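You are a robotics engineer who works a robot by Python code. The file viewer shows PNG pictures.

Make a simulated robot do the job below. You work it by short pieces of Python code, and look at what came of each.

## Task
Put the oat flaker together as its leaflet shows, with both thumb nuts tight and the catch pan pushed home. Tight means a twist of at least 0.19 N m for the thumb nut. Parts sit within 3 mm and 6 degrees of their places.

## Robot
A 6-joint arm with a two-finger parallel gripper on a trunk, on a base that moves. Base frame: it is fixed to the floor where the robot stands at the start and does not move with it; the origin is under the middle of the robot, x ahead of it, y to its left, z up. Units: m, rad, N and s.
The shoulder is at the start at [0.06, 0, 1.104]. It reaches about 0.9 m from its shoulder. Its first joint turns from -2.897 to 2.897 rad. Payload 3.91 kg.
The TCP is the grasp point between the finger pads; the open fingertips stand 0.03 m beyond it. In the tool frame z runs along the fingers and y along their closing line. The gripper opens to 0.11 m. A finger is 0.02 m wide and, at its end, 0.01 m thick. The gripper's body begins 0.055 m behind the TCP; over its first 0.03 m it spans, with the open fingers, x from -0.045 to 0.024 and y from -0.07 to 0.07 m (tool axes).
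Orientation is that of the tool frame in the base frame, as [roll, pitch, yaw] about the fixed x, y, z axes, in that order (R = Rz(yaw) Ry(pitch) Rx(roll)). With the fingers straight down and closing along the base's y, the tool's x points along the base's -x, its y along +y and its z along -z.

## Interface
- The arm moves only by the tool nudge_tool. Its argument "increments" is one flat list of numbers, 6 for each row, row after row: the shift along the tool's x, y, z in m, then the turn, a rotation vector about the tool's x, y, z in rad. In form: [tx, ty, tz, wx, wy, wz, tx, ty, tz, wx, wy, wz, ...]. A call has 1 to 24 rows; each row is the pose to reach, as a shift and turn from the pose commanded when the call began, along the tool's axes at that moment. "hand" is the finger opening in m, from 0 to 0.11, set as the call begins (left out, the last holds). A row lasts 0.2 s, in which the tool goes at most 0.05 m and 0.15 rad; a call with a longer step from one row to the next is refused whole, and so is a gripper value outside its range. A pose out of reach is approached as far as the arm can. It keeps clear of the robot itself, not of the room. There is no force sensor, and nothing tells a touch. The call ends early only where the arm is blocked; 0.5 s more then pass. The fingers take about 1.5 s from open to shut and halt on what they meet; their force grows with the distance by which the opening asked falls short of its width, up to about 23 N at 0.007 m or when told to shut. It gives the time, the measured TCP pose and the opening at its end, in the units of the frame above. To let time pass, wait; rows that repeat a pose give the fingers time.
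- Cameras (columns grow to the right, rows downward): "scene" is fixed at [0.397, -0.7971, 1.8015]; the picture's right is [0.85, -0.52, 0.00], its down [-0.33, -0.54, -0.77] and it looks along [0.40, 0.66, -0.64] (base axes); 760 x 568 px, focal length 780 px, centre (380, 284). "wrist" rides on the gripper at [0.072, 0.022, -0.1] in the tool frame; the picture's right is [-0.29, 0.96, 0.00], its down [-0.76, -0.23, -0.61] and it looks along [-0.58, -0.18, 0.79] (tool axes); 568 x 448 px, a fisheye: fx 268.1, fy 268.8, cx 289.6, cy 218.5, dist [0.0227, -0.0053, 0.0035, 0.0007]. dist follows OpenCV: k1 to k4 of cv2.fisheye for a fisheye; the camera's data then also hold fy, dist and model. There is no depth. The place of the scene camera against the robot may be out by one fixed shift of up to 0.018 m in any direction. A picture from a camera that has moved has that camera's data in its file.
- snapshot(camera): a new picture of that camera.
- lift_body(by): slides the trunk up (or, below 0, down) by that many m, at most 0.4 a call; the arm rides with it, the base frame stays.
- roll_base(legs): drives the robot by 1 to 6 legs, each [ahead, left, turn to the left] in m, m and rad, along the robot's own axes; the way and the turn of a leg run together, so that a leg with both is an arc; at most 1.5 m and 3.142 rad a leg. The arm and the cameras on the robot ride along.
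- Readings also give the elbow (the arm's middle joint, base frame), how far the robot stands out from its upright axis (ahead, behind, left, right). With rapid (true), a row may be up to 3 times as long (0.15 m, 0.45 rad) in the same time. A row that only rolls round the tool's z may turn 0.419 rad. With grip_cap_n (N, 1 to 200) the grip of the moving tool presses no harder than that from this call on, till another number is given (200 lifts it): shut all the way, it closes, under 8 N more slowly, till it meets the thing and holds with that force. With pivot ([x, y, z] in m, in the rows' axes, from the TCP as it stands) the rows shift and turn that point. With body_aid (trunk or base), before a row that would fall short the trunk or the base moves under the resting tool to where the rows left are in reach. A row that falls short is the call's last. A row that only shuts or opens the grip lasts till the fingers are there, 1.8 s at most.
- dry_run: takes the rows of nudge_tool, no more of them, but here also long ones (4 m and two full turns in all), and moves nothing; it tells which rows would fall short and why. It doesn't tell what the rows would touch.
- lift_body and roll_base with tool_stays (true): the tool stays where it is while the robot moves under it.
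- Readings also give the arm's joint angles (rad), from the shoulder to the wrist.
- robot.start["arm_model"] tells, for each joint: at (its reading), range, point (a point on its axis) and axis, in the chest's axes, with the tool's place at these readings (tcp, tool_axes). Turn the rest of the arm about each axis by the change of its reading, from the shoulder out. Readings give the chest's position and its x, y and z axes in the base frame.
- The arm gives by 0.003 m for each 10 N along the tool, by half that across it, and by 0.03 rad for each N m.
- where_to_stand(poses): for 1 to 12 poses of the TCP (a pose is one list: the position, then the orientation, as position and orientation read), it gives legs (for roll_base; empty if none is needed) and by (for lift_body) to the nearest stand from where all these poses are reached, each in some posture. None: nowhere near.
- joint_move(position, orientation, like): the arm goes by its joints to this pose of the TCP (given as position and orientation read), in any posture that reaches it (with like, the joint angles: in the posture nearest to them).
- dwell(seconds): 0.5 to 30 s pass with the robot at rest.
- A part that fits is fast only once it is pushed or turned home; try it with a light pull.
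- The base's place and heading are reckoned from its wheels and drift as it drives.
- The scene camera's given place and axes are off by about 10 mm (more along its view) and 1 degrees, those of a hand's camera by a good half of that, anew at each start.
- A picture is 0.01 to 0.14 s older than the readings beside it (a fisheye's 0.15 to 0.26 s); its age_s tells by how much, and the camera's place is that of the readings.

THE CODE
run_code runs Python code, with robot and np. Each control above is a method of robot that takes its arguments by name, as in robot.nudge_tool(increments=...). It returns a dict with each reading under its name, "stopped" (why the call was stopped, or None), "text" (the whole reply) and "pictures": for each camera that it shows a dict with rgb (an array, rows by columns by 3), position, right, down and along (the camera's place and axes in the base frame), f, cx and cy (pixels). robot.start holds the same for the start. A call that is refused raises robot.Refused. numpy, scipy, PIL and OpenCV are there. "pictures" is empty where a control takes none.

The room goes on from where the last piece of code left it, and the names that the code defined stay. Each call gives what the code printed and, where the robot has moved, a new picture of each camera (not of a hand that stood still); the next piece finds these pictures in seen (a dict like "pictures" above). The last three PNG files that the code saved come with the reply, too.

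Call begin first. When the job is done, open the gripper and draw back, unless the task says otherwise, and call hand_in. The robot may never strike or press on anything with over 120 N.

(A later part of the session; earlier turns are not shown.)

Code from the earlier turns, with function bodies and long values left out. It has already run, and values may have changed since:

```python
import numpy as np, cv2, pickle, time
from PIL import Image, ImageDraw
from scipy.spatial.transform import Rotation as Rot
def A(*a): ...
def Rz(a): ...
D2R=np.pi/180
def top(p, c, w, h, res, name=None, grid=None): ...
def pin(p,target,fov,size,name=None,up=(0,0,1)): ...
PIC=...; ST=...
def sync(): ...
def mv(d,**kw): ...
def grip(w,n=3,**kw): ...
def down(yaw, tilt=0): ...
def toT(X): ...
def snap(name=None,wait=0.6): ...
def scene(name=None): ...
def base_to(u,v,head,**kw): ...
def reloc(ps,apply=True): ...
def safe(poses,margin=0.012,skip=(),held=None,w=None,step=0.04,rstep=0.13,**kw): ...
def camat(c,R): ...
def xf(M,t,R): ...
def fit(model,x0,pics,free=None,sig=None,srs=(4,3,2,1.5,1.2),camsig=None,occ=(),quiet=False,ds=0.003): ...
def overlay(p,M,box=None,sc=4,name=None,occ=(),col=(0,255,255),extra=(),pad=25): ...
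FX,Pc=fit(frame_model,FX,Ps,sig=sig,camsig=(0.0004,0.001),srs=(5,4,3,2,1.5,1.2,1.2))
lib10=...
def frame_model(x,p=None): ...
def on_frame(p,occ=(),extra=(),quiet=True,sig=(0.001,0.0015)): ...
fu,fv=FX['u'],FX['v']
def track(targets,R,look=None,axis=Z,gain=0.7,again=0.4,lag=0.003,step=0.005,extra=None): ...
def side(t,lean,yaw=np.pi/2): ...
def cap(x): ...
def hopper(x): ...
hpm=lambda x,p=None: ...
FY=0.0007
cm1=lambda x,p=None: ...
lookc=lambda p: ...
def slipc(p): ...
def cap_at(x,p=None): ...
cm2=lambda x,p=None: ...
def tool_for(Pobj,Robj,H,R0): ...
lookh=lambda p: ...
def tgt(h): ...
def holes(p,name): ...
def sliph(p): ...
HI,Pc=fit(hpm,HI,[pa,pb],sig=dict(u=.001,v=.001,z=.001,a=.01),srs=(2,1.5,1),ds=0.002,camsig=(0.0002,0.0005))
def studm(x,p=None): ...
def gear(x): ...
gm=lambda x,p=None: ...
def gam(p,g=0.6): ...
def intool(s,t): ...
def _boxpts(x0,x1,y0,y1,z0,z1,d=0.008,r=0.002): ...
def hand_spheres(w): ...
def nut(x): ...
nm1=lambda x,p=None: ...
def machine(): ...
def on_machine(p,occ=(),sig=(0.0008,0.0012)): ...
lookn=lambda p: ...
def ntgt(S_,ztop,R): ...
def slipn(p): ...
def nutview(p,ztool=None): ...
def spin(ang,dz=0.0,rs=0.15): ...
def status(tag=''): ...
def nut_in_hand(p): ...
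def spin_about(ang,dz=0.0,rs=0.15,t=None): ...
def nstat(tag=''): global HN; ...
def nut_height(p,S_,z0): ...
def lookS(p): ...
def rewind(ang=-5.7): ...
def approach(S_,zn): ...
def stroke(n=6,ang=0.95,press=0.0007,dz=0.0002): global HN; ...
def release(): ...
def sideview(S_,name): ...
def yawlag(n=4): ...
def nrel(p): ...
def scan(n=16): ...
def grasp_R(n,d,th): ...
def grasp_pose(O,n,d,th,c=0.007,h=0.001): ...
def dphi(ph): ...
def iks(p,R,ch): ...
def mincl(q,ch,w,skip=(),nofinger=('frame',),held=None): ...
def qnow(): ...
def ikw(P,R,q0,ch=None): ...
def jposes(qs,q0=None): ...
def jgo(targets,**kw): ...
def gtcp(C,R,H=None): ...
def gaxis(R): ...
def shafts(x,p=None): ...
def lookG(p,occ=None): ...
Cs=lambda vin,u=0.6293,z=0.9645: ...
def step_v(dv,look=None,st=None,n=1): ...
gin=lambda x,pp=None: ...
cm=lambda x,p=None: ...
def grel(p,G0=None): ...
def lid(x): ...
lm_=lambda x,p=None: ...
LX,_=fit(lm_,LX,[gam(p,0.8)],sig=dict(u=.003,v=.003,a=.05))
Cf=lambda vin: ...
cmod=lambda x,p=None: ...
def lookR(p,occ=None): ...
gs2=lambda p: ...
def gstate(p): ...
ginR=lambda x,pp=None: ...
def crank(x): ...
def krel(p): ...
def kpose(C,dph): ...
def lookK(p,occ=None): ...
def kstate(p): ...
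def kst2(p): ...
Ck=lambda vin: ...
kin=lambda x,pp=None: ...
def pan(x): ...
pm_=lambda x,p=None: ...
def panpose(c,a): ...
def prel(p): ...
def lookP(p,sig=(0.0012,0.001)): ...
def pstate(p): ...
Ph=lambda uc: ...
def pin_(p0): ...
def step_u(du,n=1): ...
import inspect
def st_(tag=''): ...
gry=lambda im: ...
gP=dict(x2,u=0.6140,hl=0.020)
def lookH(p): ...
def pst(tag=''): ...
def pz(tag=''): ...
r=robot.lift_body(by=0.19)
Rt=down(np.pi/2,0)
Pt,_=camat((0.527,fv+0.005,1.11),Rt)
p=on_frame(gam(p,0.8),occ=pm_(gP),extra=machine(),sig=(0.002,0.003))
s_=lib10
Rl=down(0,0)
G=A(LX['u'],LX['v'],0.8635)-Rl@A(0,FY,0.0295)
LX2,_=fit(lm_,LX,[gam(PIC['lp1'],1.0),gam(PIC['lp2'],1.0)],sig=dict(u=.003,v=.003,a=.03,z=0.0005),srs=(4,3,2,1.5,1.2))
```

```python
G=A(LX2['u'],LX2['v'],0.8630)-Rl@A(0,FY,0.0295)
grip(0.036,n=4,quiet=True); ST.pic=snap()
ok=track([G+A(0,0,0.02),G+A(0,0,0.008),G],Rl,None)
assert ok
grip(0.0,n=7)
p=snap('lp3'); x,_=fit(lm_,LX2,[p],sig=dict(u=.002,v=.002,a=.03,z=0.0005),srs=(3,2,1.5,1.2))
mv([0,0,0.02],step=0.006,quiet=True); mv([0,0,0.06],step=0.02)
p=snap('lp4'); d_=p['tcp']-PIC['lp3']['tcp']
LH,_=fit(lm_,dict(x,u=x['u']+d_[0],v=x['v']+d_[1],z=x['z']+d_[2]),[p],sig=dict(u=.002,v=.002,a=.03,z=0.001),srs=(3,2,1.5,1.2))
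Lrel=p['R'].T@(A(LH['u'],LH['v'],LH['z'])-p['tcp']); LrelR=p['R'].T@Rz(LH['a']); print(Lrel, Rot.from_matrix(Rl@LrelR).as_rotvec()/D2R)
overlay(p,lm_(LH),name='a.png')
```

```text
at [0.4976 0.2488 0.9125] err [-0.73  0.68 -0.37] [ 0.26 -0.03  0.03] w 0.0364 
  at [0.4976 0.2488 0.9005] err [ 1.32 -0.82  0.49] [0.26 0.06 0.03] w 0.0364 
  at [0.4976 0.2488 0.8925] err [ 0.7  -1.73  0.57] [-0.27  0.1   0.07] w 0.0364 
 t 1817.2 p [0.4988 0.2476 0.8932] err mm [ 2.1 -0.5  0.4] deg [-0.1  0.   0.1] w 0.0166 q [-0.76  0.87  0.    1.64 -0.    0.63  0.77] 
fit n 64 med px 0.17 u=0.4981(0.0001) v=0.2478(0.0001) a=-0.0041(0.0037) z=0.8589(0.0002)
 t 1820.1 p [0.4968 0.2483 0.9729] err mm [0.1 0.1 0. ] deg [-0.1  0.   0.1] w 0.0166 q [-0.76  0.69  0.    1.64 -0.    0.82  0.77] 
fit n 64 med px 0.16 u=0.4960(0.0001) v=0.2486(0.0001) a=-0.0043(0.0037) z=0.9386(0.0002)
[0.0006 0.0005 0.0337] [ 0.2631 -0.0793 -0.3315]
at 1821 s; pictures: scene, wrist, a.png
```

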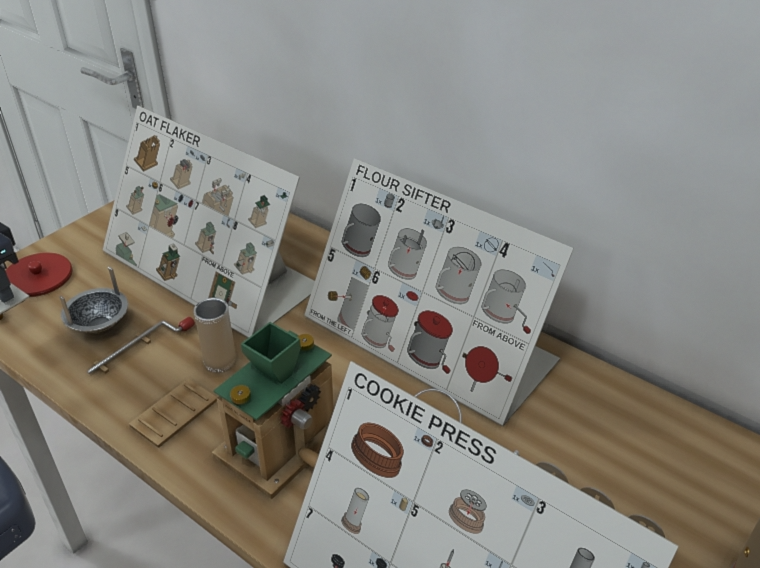

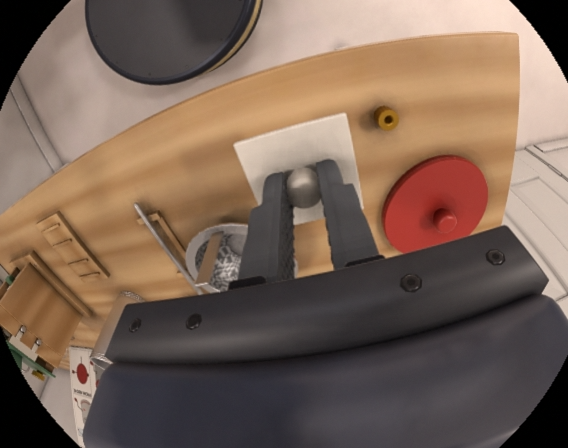

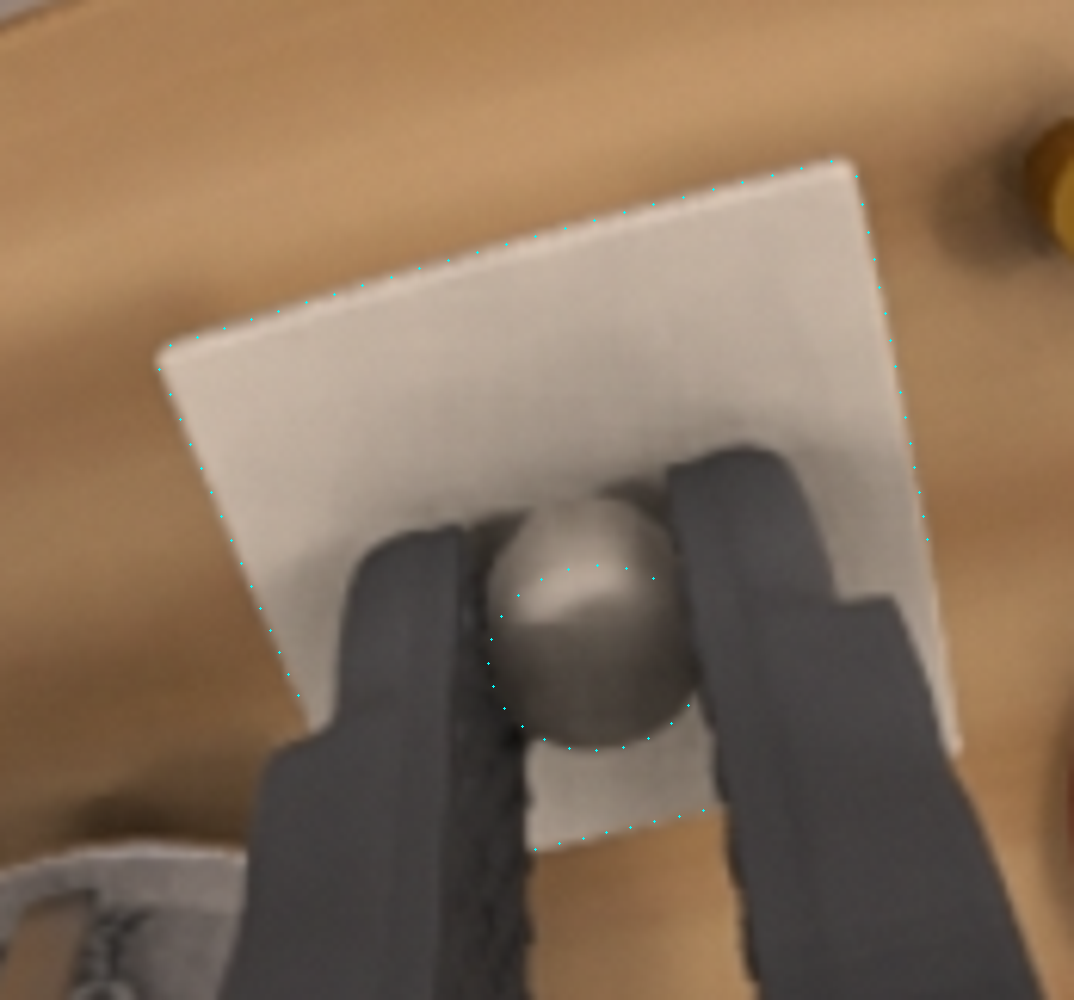

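```python
Rd=Rz(0.0)@down(0,0)
Rd=Rz(0.005)@Rd
Lt=A(fu,fv,1.0654); Tl=Lt-Rd@Lrel; print(Tl,HI)
hl_=[(a,b,0.039,0.008) for a in(-.026,0,.026) for b in(-.026,0,.026)]
_=safe([(A(0.50,0.245,1.20),Rd),(A(0.56,-0.02,1.21),Rd),(A(Tl[0],Tl[1],1.20),Rd),(Tl+A(0,0,0.05),Rd)],margin=0.015,held=hl_,step=0.03)
def lid_of(p): return xf(lid(LX2),p['tcp']+p['R']@Lrel,p['R']@LrelR)
def lookL(p): return on_frame(gam(p,0.9),occ=lid_of(p),extra=machine(),sig=(0.001,0.0015))
p0=snap('lh1'); p=lookL(p0); ST.pic=p; print(p0['tcp'],p['tcp'])
overlay(p,machine()+frame_model(FX),name='a.png',occ=lid_of(p),extra=lid_of(p))
```

```text
[ 0.6118 -0.2851  1.0991] {'u': np.float64(0.6112591533714333), 'v': np.float64(-0.28450397091072643), 'z': 1.0024, 'a': 0, 'pl': np.float64(0.07777511772878892), 'pw': np.float64(0.04207730593021375), 'pt': np.float64(0.002764359355607488), 'hs': np.float64(0.06544231142362485), 'hr': np.float64(0.0034744734577836878), 'fa': np.float64(0.02879858186518796), 'fb': np.float64(0.028674424818152067), 'fh': np.float64(0.0600172339116884), 'fs': 0.01, 'ft': np.float64(0.00264689554752253)}
ik err 0.0000 max dq 0.08 q [ 0.51  0.55  0.    1.25  0.    1.34 -0.51] {}
 t 1828.1 p [ 0.6128 -0.2847  1.1483] err mm [ 1.   0.4 -0.9] deg [ 0.1 -0.2 -0.2] w 0.0166 q [ 0.51  0.55  0.    1.25  0.    1.34 -0.5 ] 
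[ 0.6127 -0.2846  1.1482] [ 0.6127 -0.2852  1.1478]
at 1829 s; pictures: scene, wrist, a.png
```

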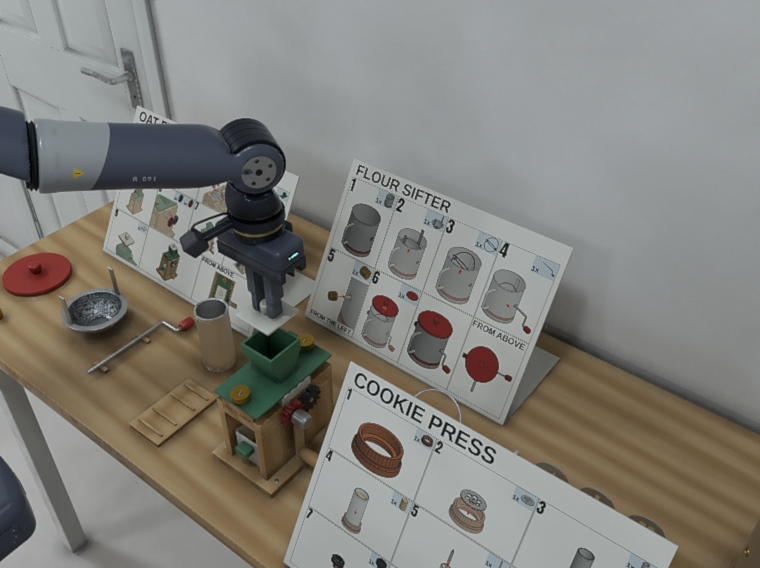

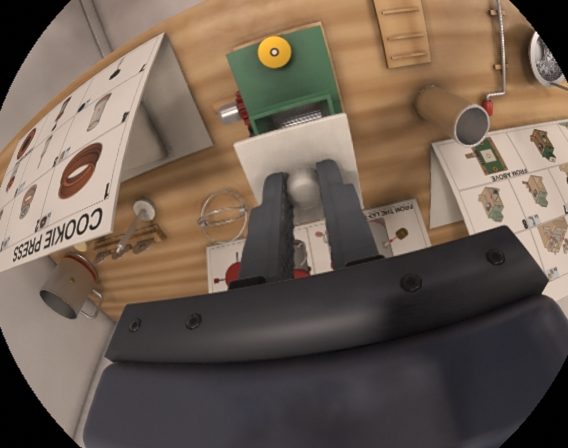

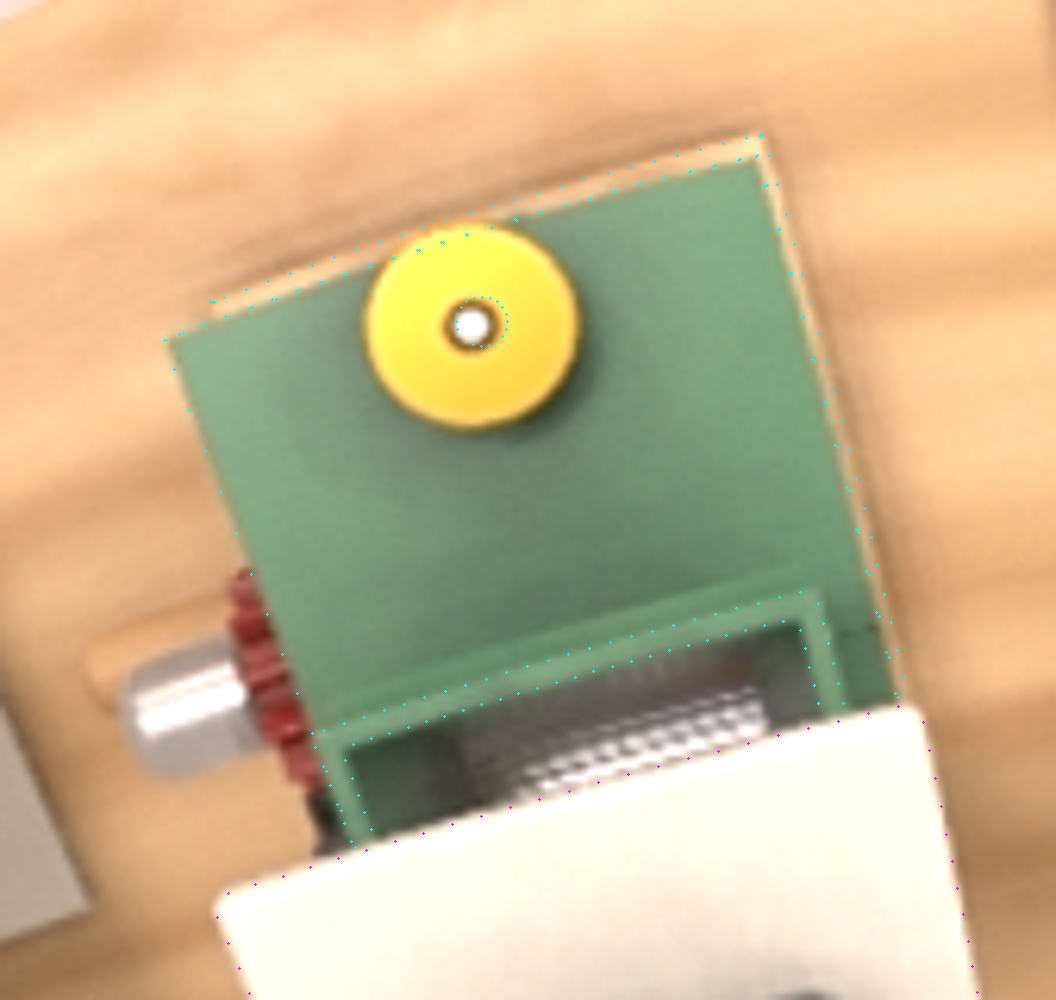

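```python
def lst(p):
    c=p['tcp']+p['R']@Lrel; w=Rot.from_matrix(p['R']@LrelR).as_rotvec()/D2R
    return 'lid %s %s'%(np.round((c-Lt)*1e3,1),np.round(w,1))
ok=track([Tl+A(0,0,d) for d in(0.03,0.018,0.012,0.009,0.009)],Rd,lookL,extra=lst)
overlay(ST.pic,machine(),name='a.png',occ=lid_of(ST.pic),extra=lid_of(ST.pic),pad=50)
```

```text
at [ 0.6118 -0.2851  1.1291] err [ 0.09 -0.67  1.68] [ 0.15 -0.28 -0.16] w 0.0166 lid [ 0.3 -0.6 31.7] [ 0.4 -0.4 -0.2]
  at [ 0.6118 -0.2851  1.1171] err [ 0.72 -0.51  0.52] [-0.17  0.09  0.19] w 0.0166 lid [ 0.7 -0.6 18.5] [0.1 0.  0.1]
  at [ 0.6118 -0.2851  1.1111] err [-1.06 -0.16 -0.83] [-0.1   0.01  0.2 ] w 0.0166 lid [-1.1 -0.2 11.2] [ 0.2 -0.1  0.2]
  at [ 0.6118 -0.2851  1.1081] err [ 0.05  0.74 -1.52] [-0.24  0.07  0.22] w 0.0166 lid [0.  0.6 7.5] [ 0.  -0.   0.2]
  at [ 0.6118 -0.2851  1.1081] err [ 0.66  0.44 -0.89] [-0.11  0.03  0.22] w 0.0166 lid [0.6 0.4 8.1] [ 0.2 -0.   0.2]
at 1836 s; pictures: scene, wrist, a.png
```

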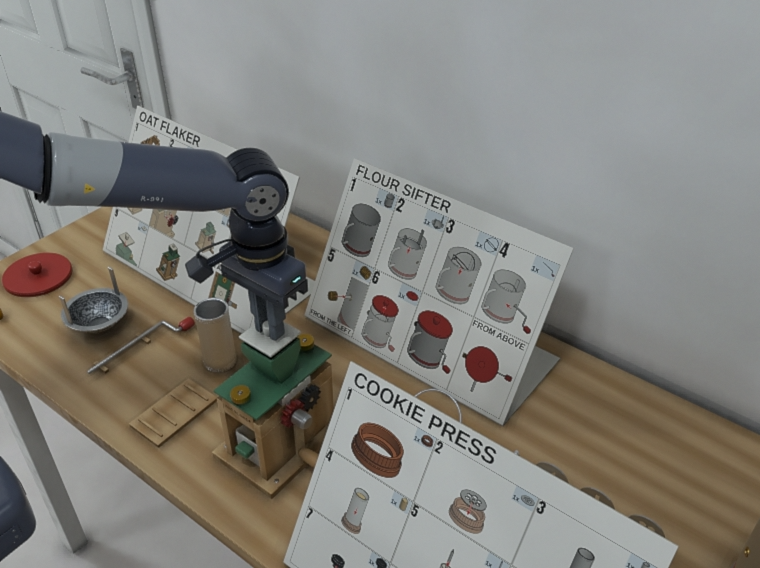

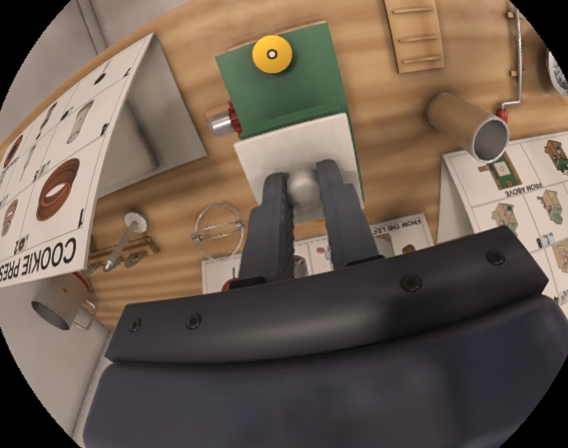

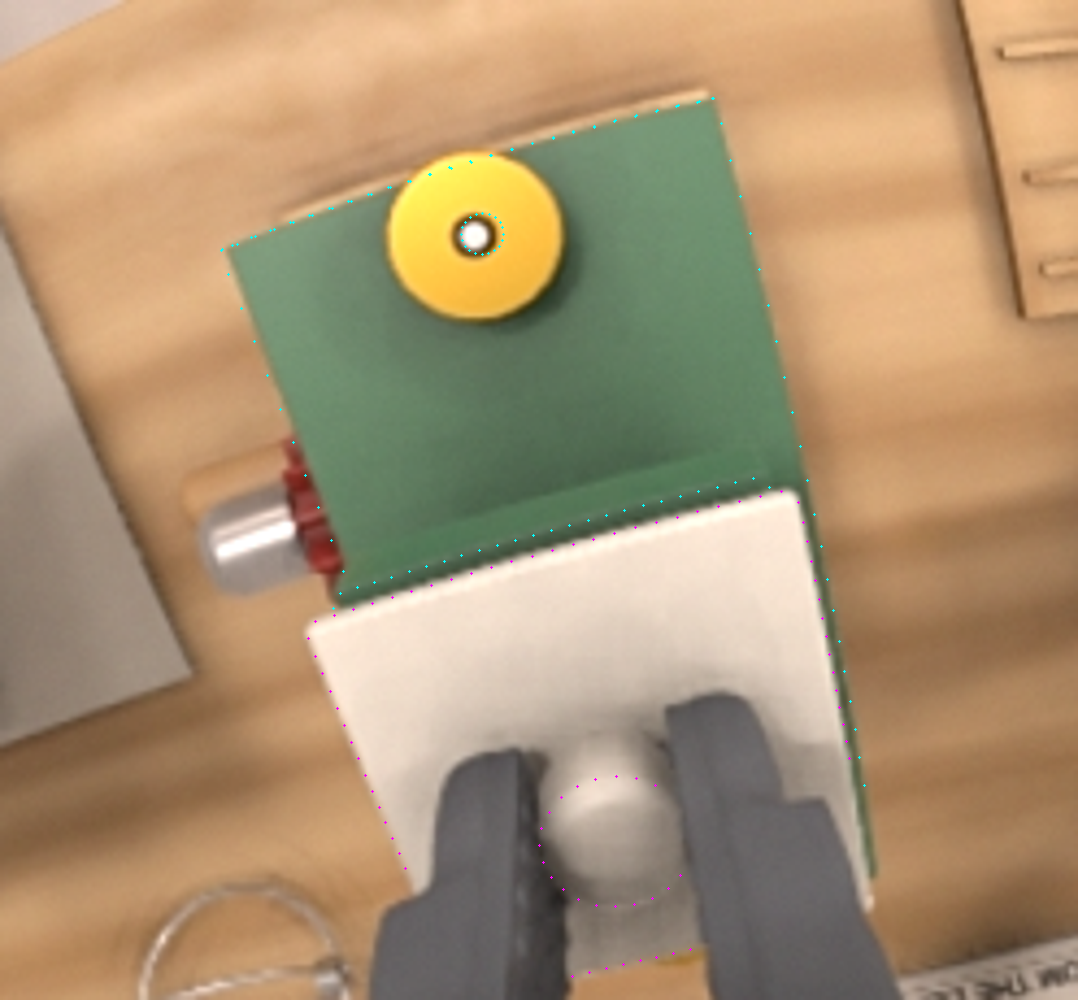

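```python
ok=track([Tl+A(0,0,d) for d in(0.007,0.005,0.003,0.0015,0.0,-0.0015)],Rd,lookL,extra=lst,gain=0.5,lag=0.002,step=0.003)
p=ST.pic; print(ok, ST.p-snap()['tcp'])
overlay(p,machine(),name='a.png',occ=lid_of(p),extra=lid_of(p),pad=50)
s=scene(); Image.fromarray(s['rgb']).crop((220,300,330,400)).resize((1100,1000),Image.BICUBIC).save('b.png')
```

```text
at [ 0.6118 -0.2851  1.1061] err [ 0.2   0.86 -1.54] [-0.18  0.14 -0.31] w 0.0166 lid [0.1 0.8 5.5] [ 0.1  0.1 -0.4]
  at [ 0.6118 -0.2851  1.1041] err [-0.04 -0.41  0.84] [ 0.18 -0.26 -0.32] w 0.0166 lid [ 0.1 -0.3  5.8] [ 0.4 -0.3 -0.4]
  at [ 0.6118 -0.2851  1.1021] err [0.09 0.14 0.35] [ 0.22 -0.22  0.22] w 0.0166 lid [0.2 0.3 3.3] [ 0.5 -0.3  0.2]
  at [ 0.6118 -0.2851  1.1006] err [-0.09 -0.15  0.19] [-0.08  0.27  0.15] w 0.0166 lid [-0.3 -0.2  1.7] [0.2 0.2 0.1]
  at [ 0.6118 -0.2851  1.0991] err [ 0.75 -0.3   0.89] [-0.02  0.25  0.16] w 0.0166 lid [ 0.6 -0.3  0.9] [0.2 0.2 0.1]
  at [ 0.6118 -0.2851  1.0976] err [ 0.16 -0.24  1.88] [ 0.19 -0.08 -0.31] w 0.0166 lid [ 0.2 -0.1  0.4] [ 0.5 -0.2 -0.4]
True [-0.0014 -0.0001  0.0007]
at 1843 s; pictures: scene, wrist, a.png, b.png
```

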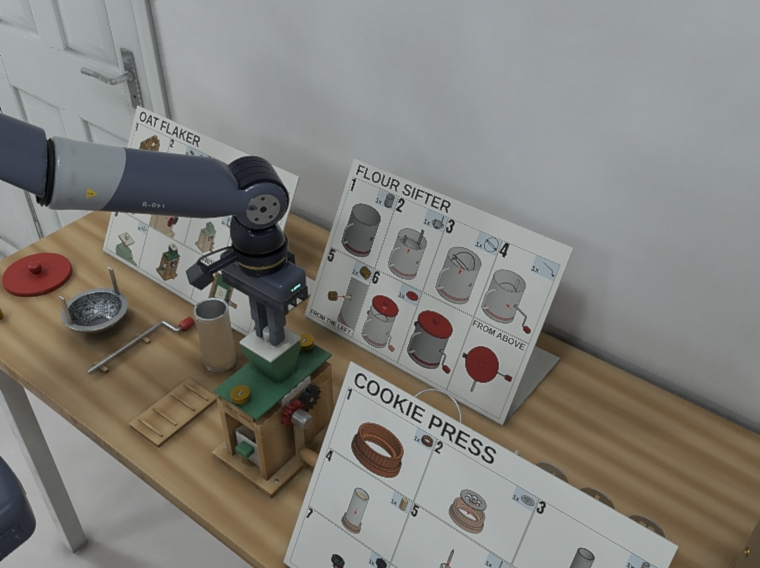

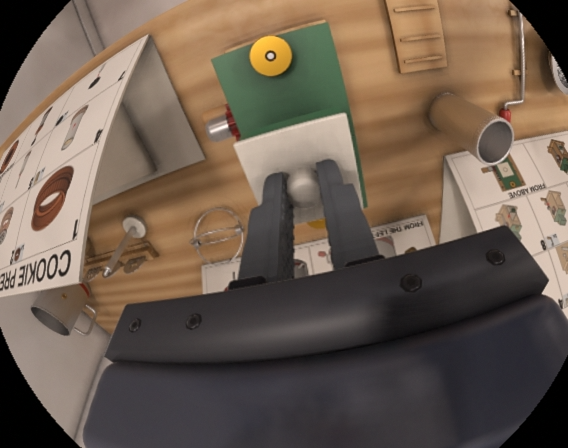

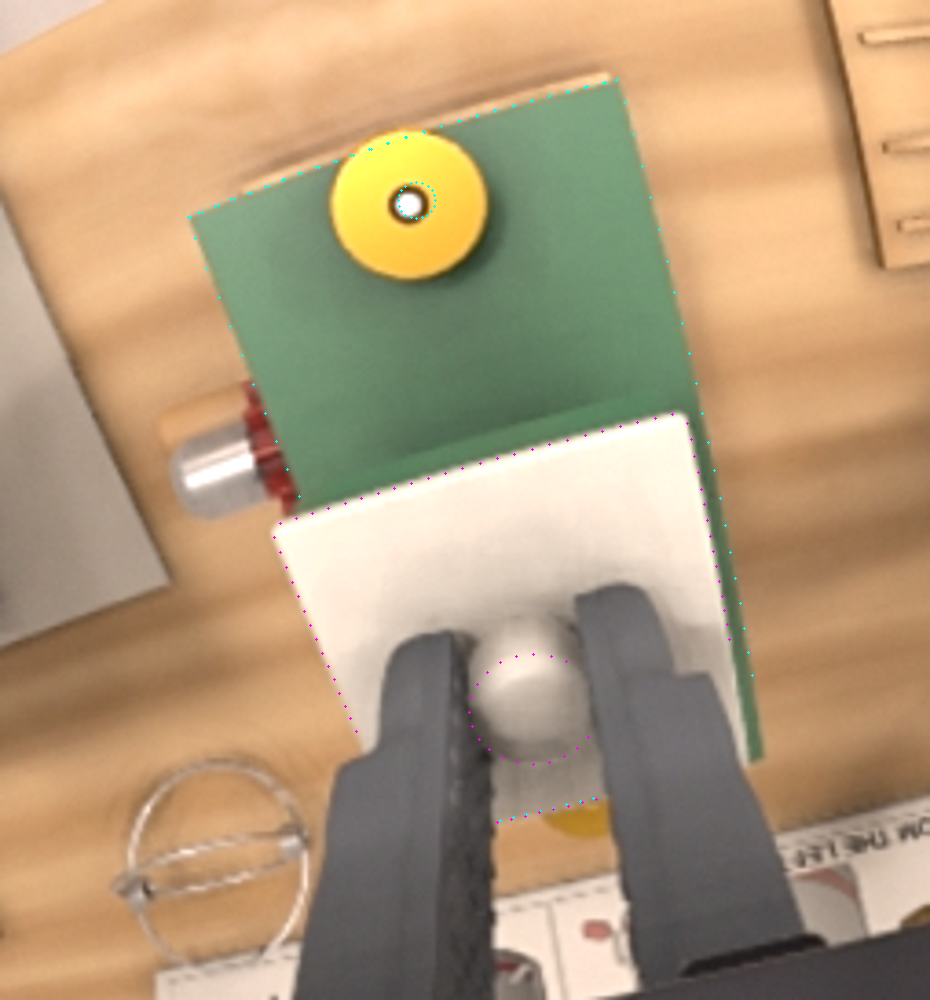

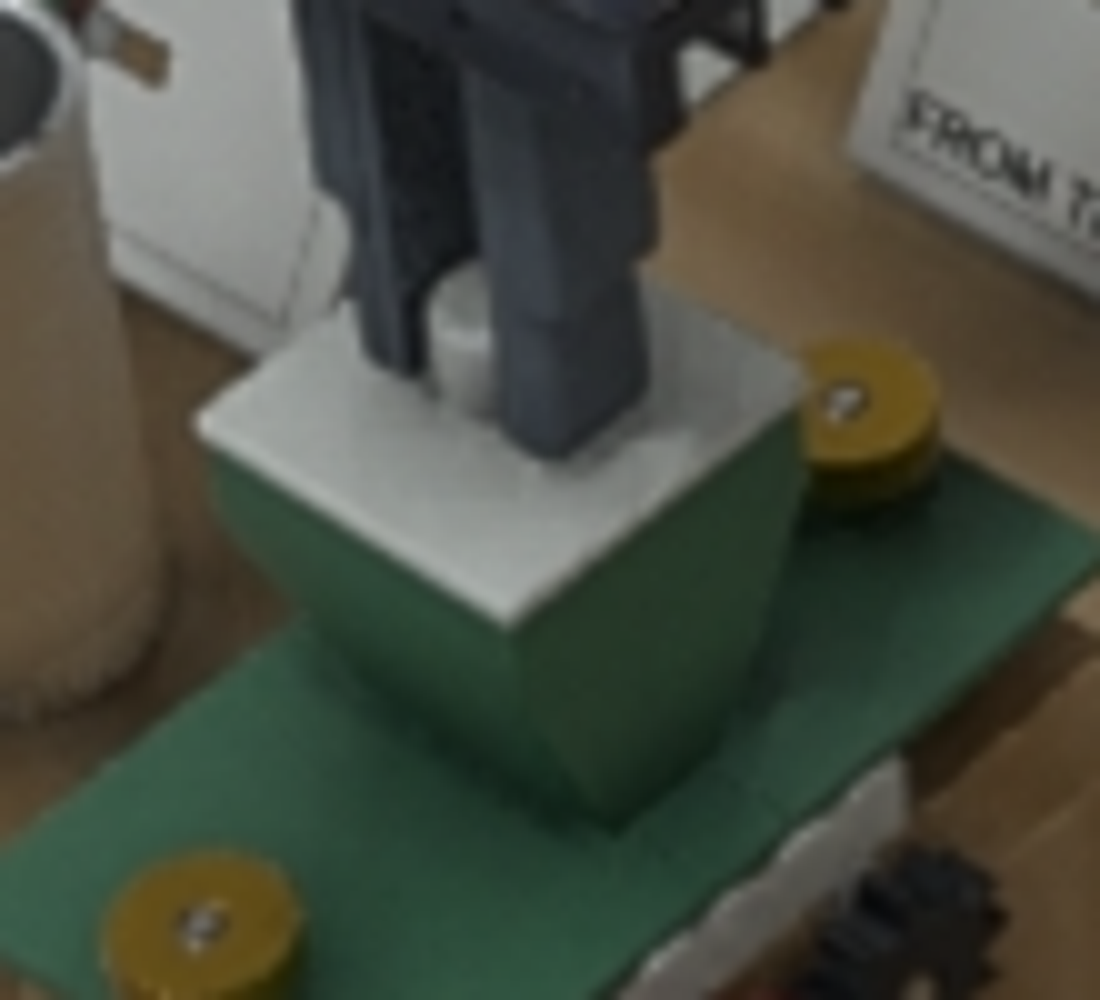

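```python
for i in range(3):
    mv([0,0,-0.0015],quiet=True,step=0.003); p0=snap(); p=lookL(p0); print(lst(p),np.round((ST.p-p0['tcp'])*1e3,1))
    lag=(p0['tcp']-ST.p)[2]
    if lag>0.003: break
mv([0,0,max(0,lag-0.0003)],quiet=True,step=0.003); p0=snap(); print(lst(lookL(p0)),np.round((ST.p-p0['tcp'])*1e3,1))
grip(0.04,n=6,quiet=True)
mv([0,0,0.025],step=0.008,quiet=True); grip(0.11,n=5,quiet=True); snap('ld1'); mv([0,0,0.03],step=0.02); snap('ld2')
Lg=dict(LX2,u=fu,v=fv,z=1.0654,a=0.0)
pp=[on_frame(gam(PIC[n],1.0),occ=lm_(Lg),extra=machine(),sig=(0.001,0.0015)) for n in('ld1','ld2')]
LF,_=fit(lm_,Lg,pp,sig=dict(u=.002,v=.002,a=.03,z=0.002),srs=(3,2,1.5,1.2)); print(fu,fv)
overlay(pp[0],machine(),name='a.png',occ=lm_(LF),extra=lm_(LF),pad=50)
```

```text
lid [ 0.3 -0.1  0.1] [ 0.4 -0.1 -0.4] [-1.3 -0.4 -0.8]
lid [ 0.4 -0.1 -0.2] [ 0.4 -0.1 -0.4] [-1.3 -0.5 -1.8]
lid [ 0.3 -0.  -0.1] [ 0.3 -0.4 -0.4] [-1.3 -0.1 -3.4]
lid [ 0.3 -0.1  0.1] [ 0.5 -0.2 -0.3] [-1.4 -0.4 -0.8]
 t 1853.6 p [ 0.6129 -0.284   1.1526] err mm [ 2.4  0.8 -0.8] deg [ 0.1 -0.1 -0.1] w 0.1099 q [ 0.51  0.54  0.    1.24  0.    1.36 -0.5 ] 
fit n 195 med px 0.17 u=0.6113(0.0001) v=-0.2846(0.0000) a=-0.0071(0.0022) z=1.0655(0.0002)
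0.6112591533714333 -0.28450397091072643
at 1854 s; pictures: scene, wrist, a.png
```

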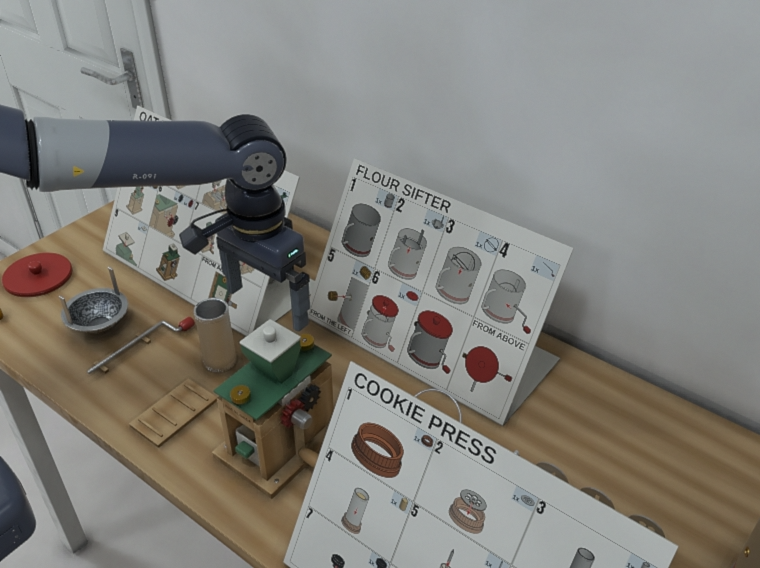

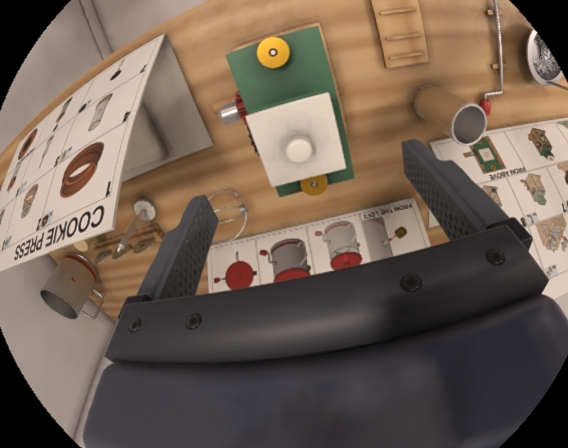

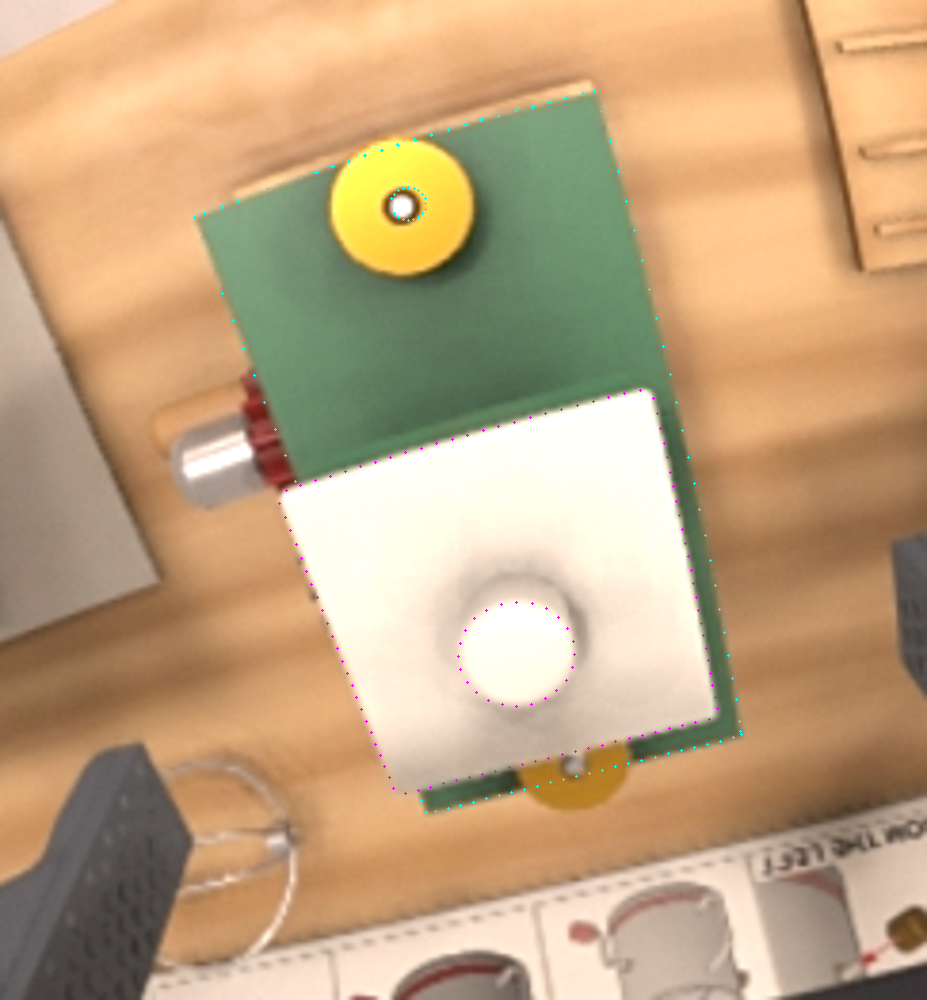

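```python
Rv_=down(-0.25,0.35)
_=safe([(A(0.58,-0.27,1.22),down(0,0.1)),(A(0.53,-0.27,1.19),Rv_)],margin=0.02)
p=snap('fin1')
pin(gam(p,0.9),(fu-0.02,fv-0.01,0.97),50,(900,1000),'a.png')
_=safe([(A(0.56,-0.10,1.30),down(0,0.1))],margin=0.02)
s=scene('fin')
im=Image.new('RGB',(1520,568)); im.paste(Image.fromarray(robot.start['pictures']['scene']['rgb']),(0,0)); im.paste(Image.fromarray(s['rgb']),(760,0)); im.save('b.png')
Image.fromarray(gam(s,0.75)['rgb']).crop((195,305,355,505)).resize((880,1100),Image.BICUBIC).save('c.png')
```

```text
ik err 0.0000 max dq 0.14 q [ 0.64  0.14  0.    1.68  0.15  1.   -0.44] {}
 t 1855.7 p [ 0.5315 -0.2694  1.1899] err mm [ 1.5  0.6 -0.1] deg [-0.2 -0.2 -0.1] w 0.1099 q [ 0.63  0.14  0.    1.68  0.15  0.99 -0.44] 
ik err 0.0000 max dq 0.10 q [ 0.14  0.13  0.    1.33  0.01  1.58 -0.13] {}
 t 1858.6 p [ 0.56   -0.1012  1.2982] err mm [ 0.  -1.2 -1.8] deg [ 0.1 -0.3 -0.2] w 0.1099 q [ 0.15  0.13  0.    1.33  0.02  1.57 -0.14]
at 1859 s; pictures: scene, wrist, a.png, b.png, c.png
```

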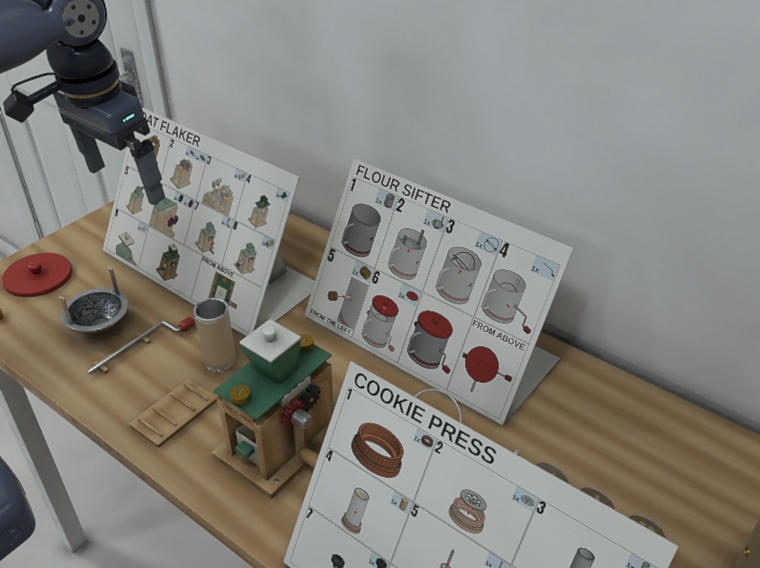

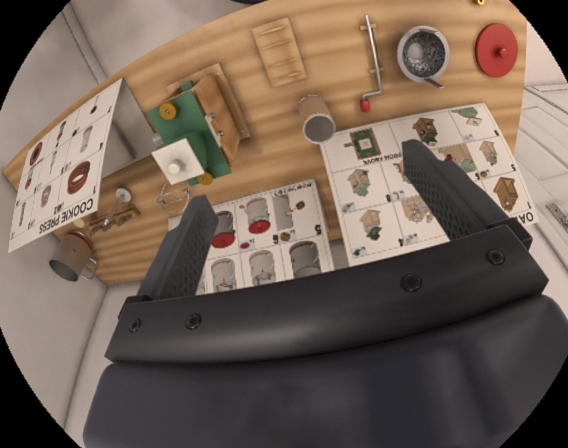

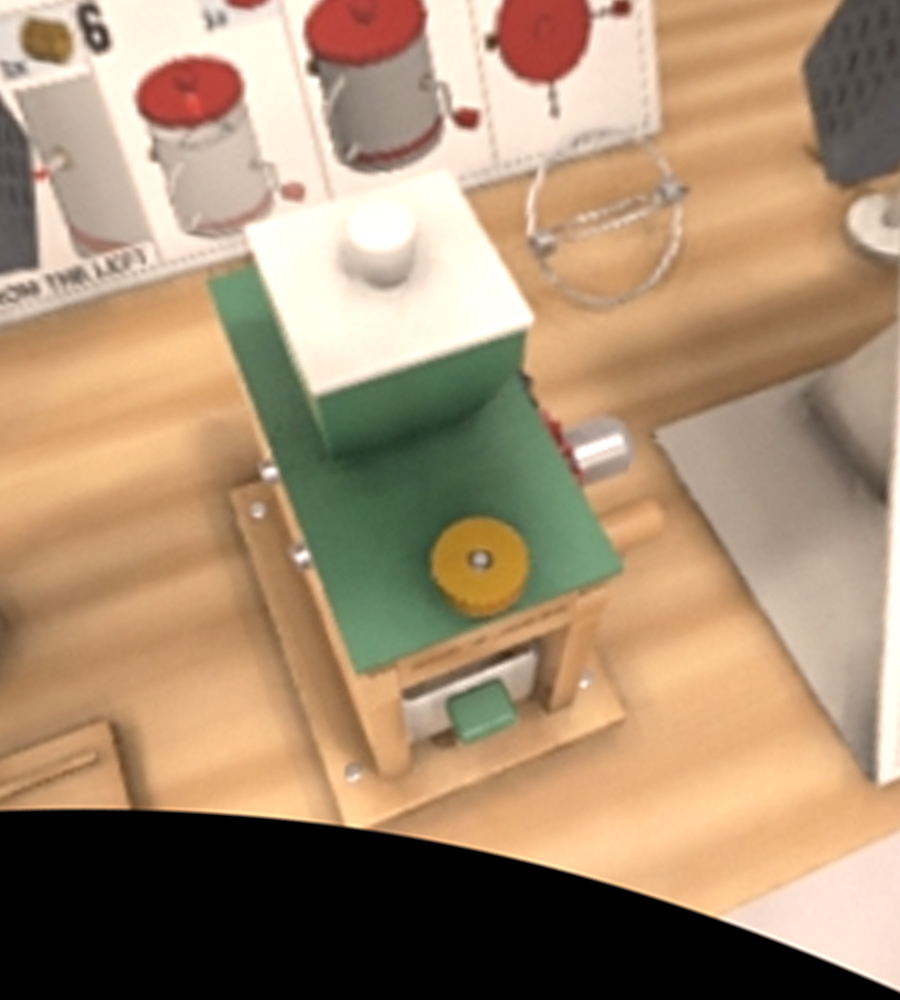

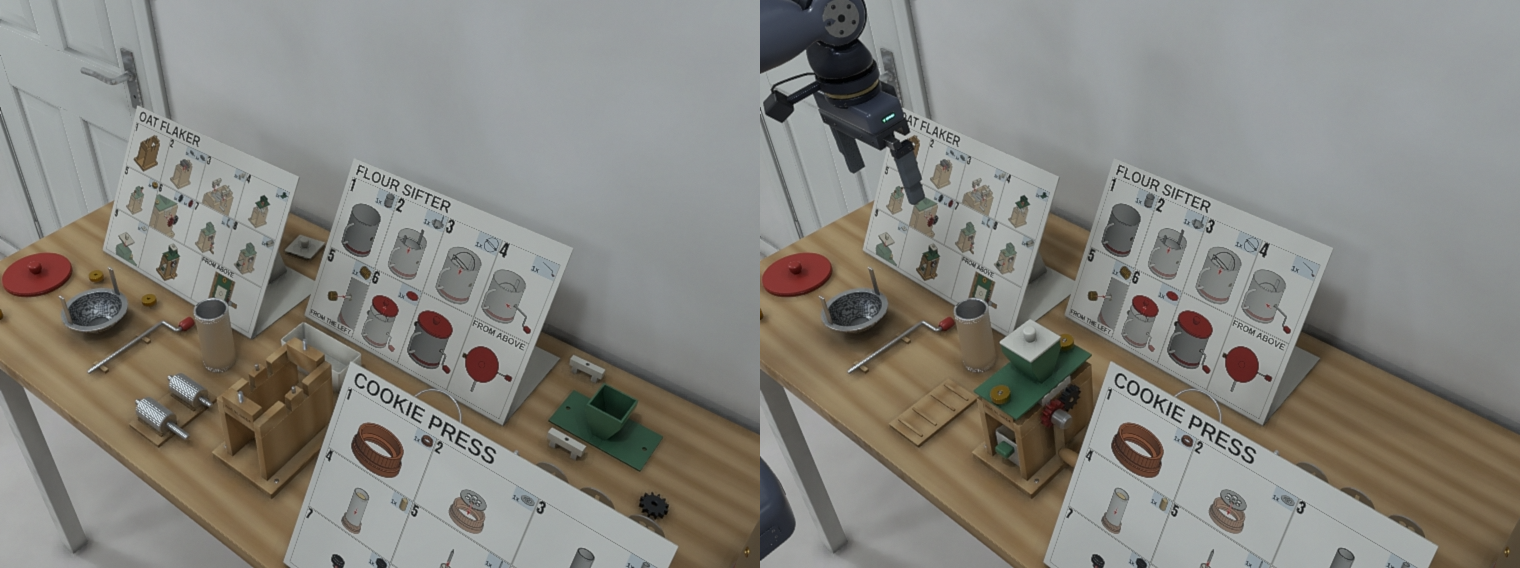

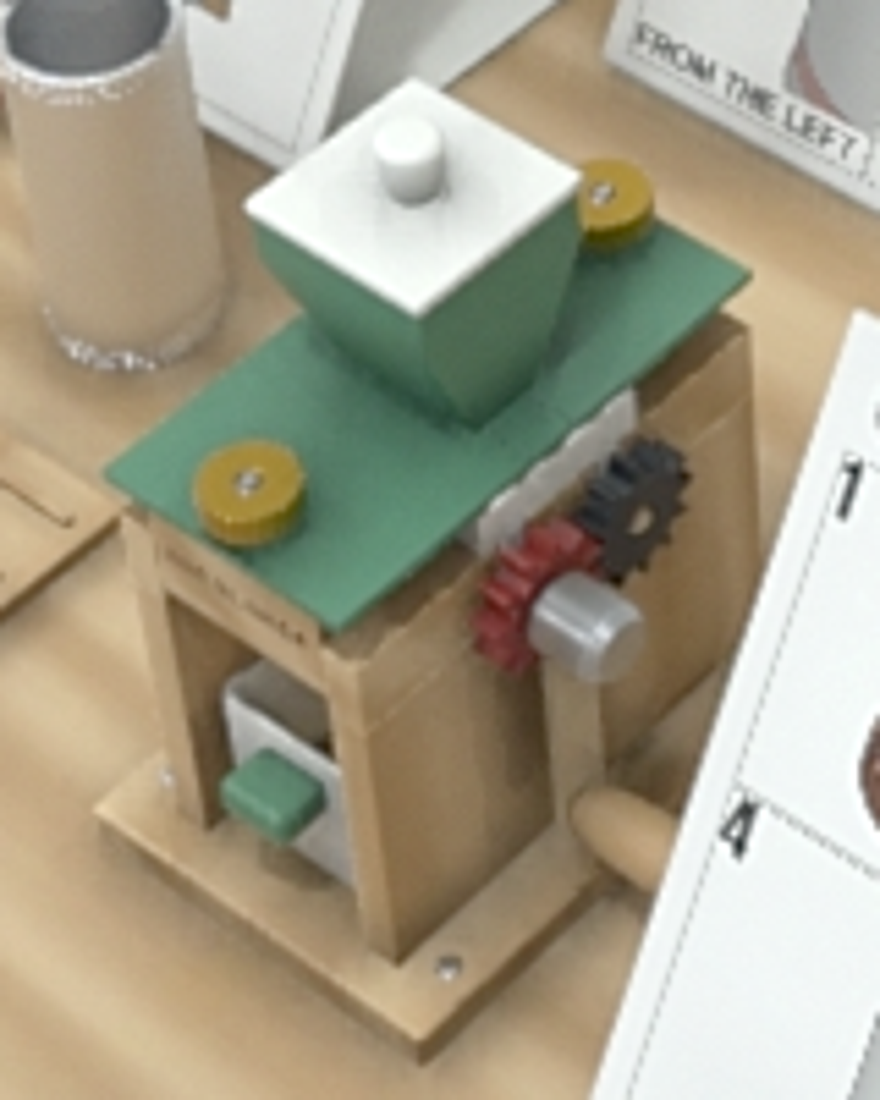

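Request:
hand_in()

```text
Handed in.
```

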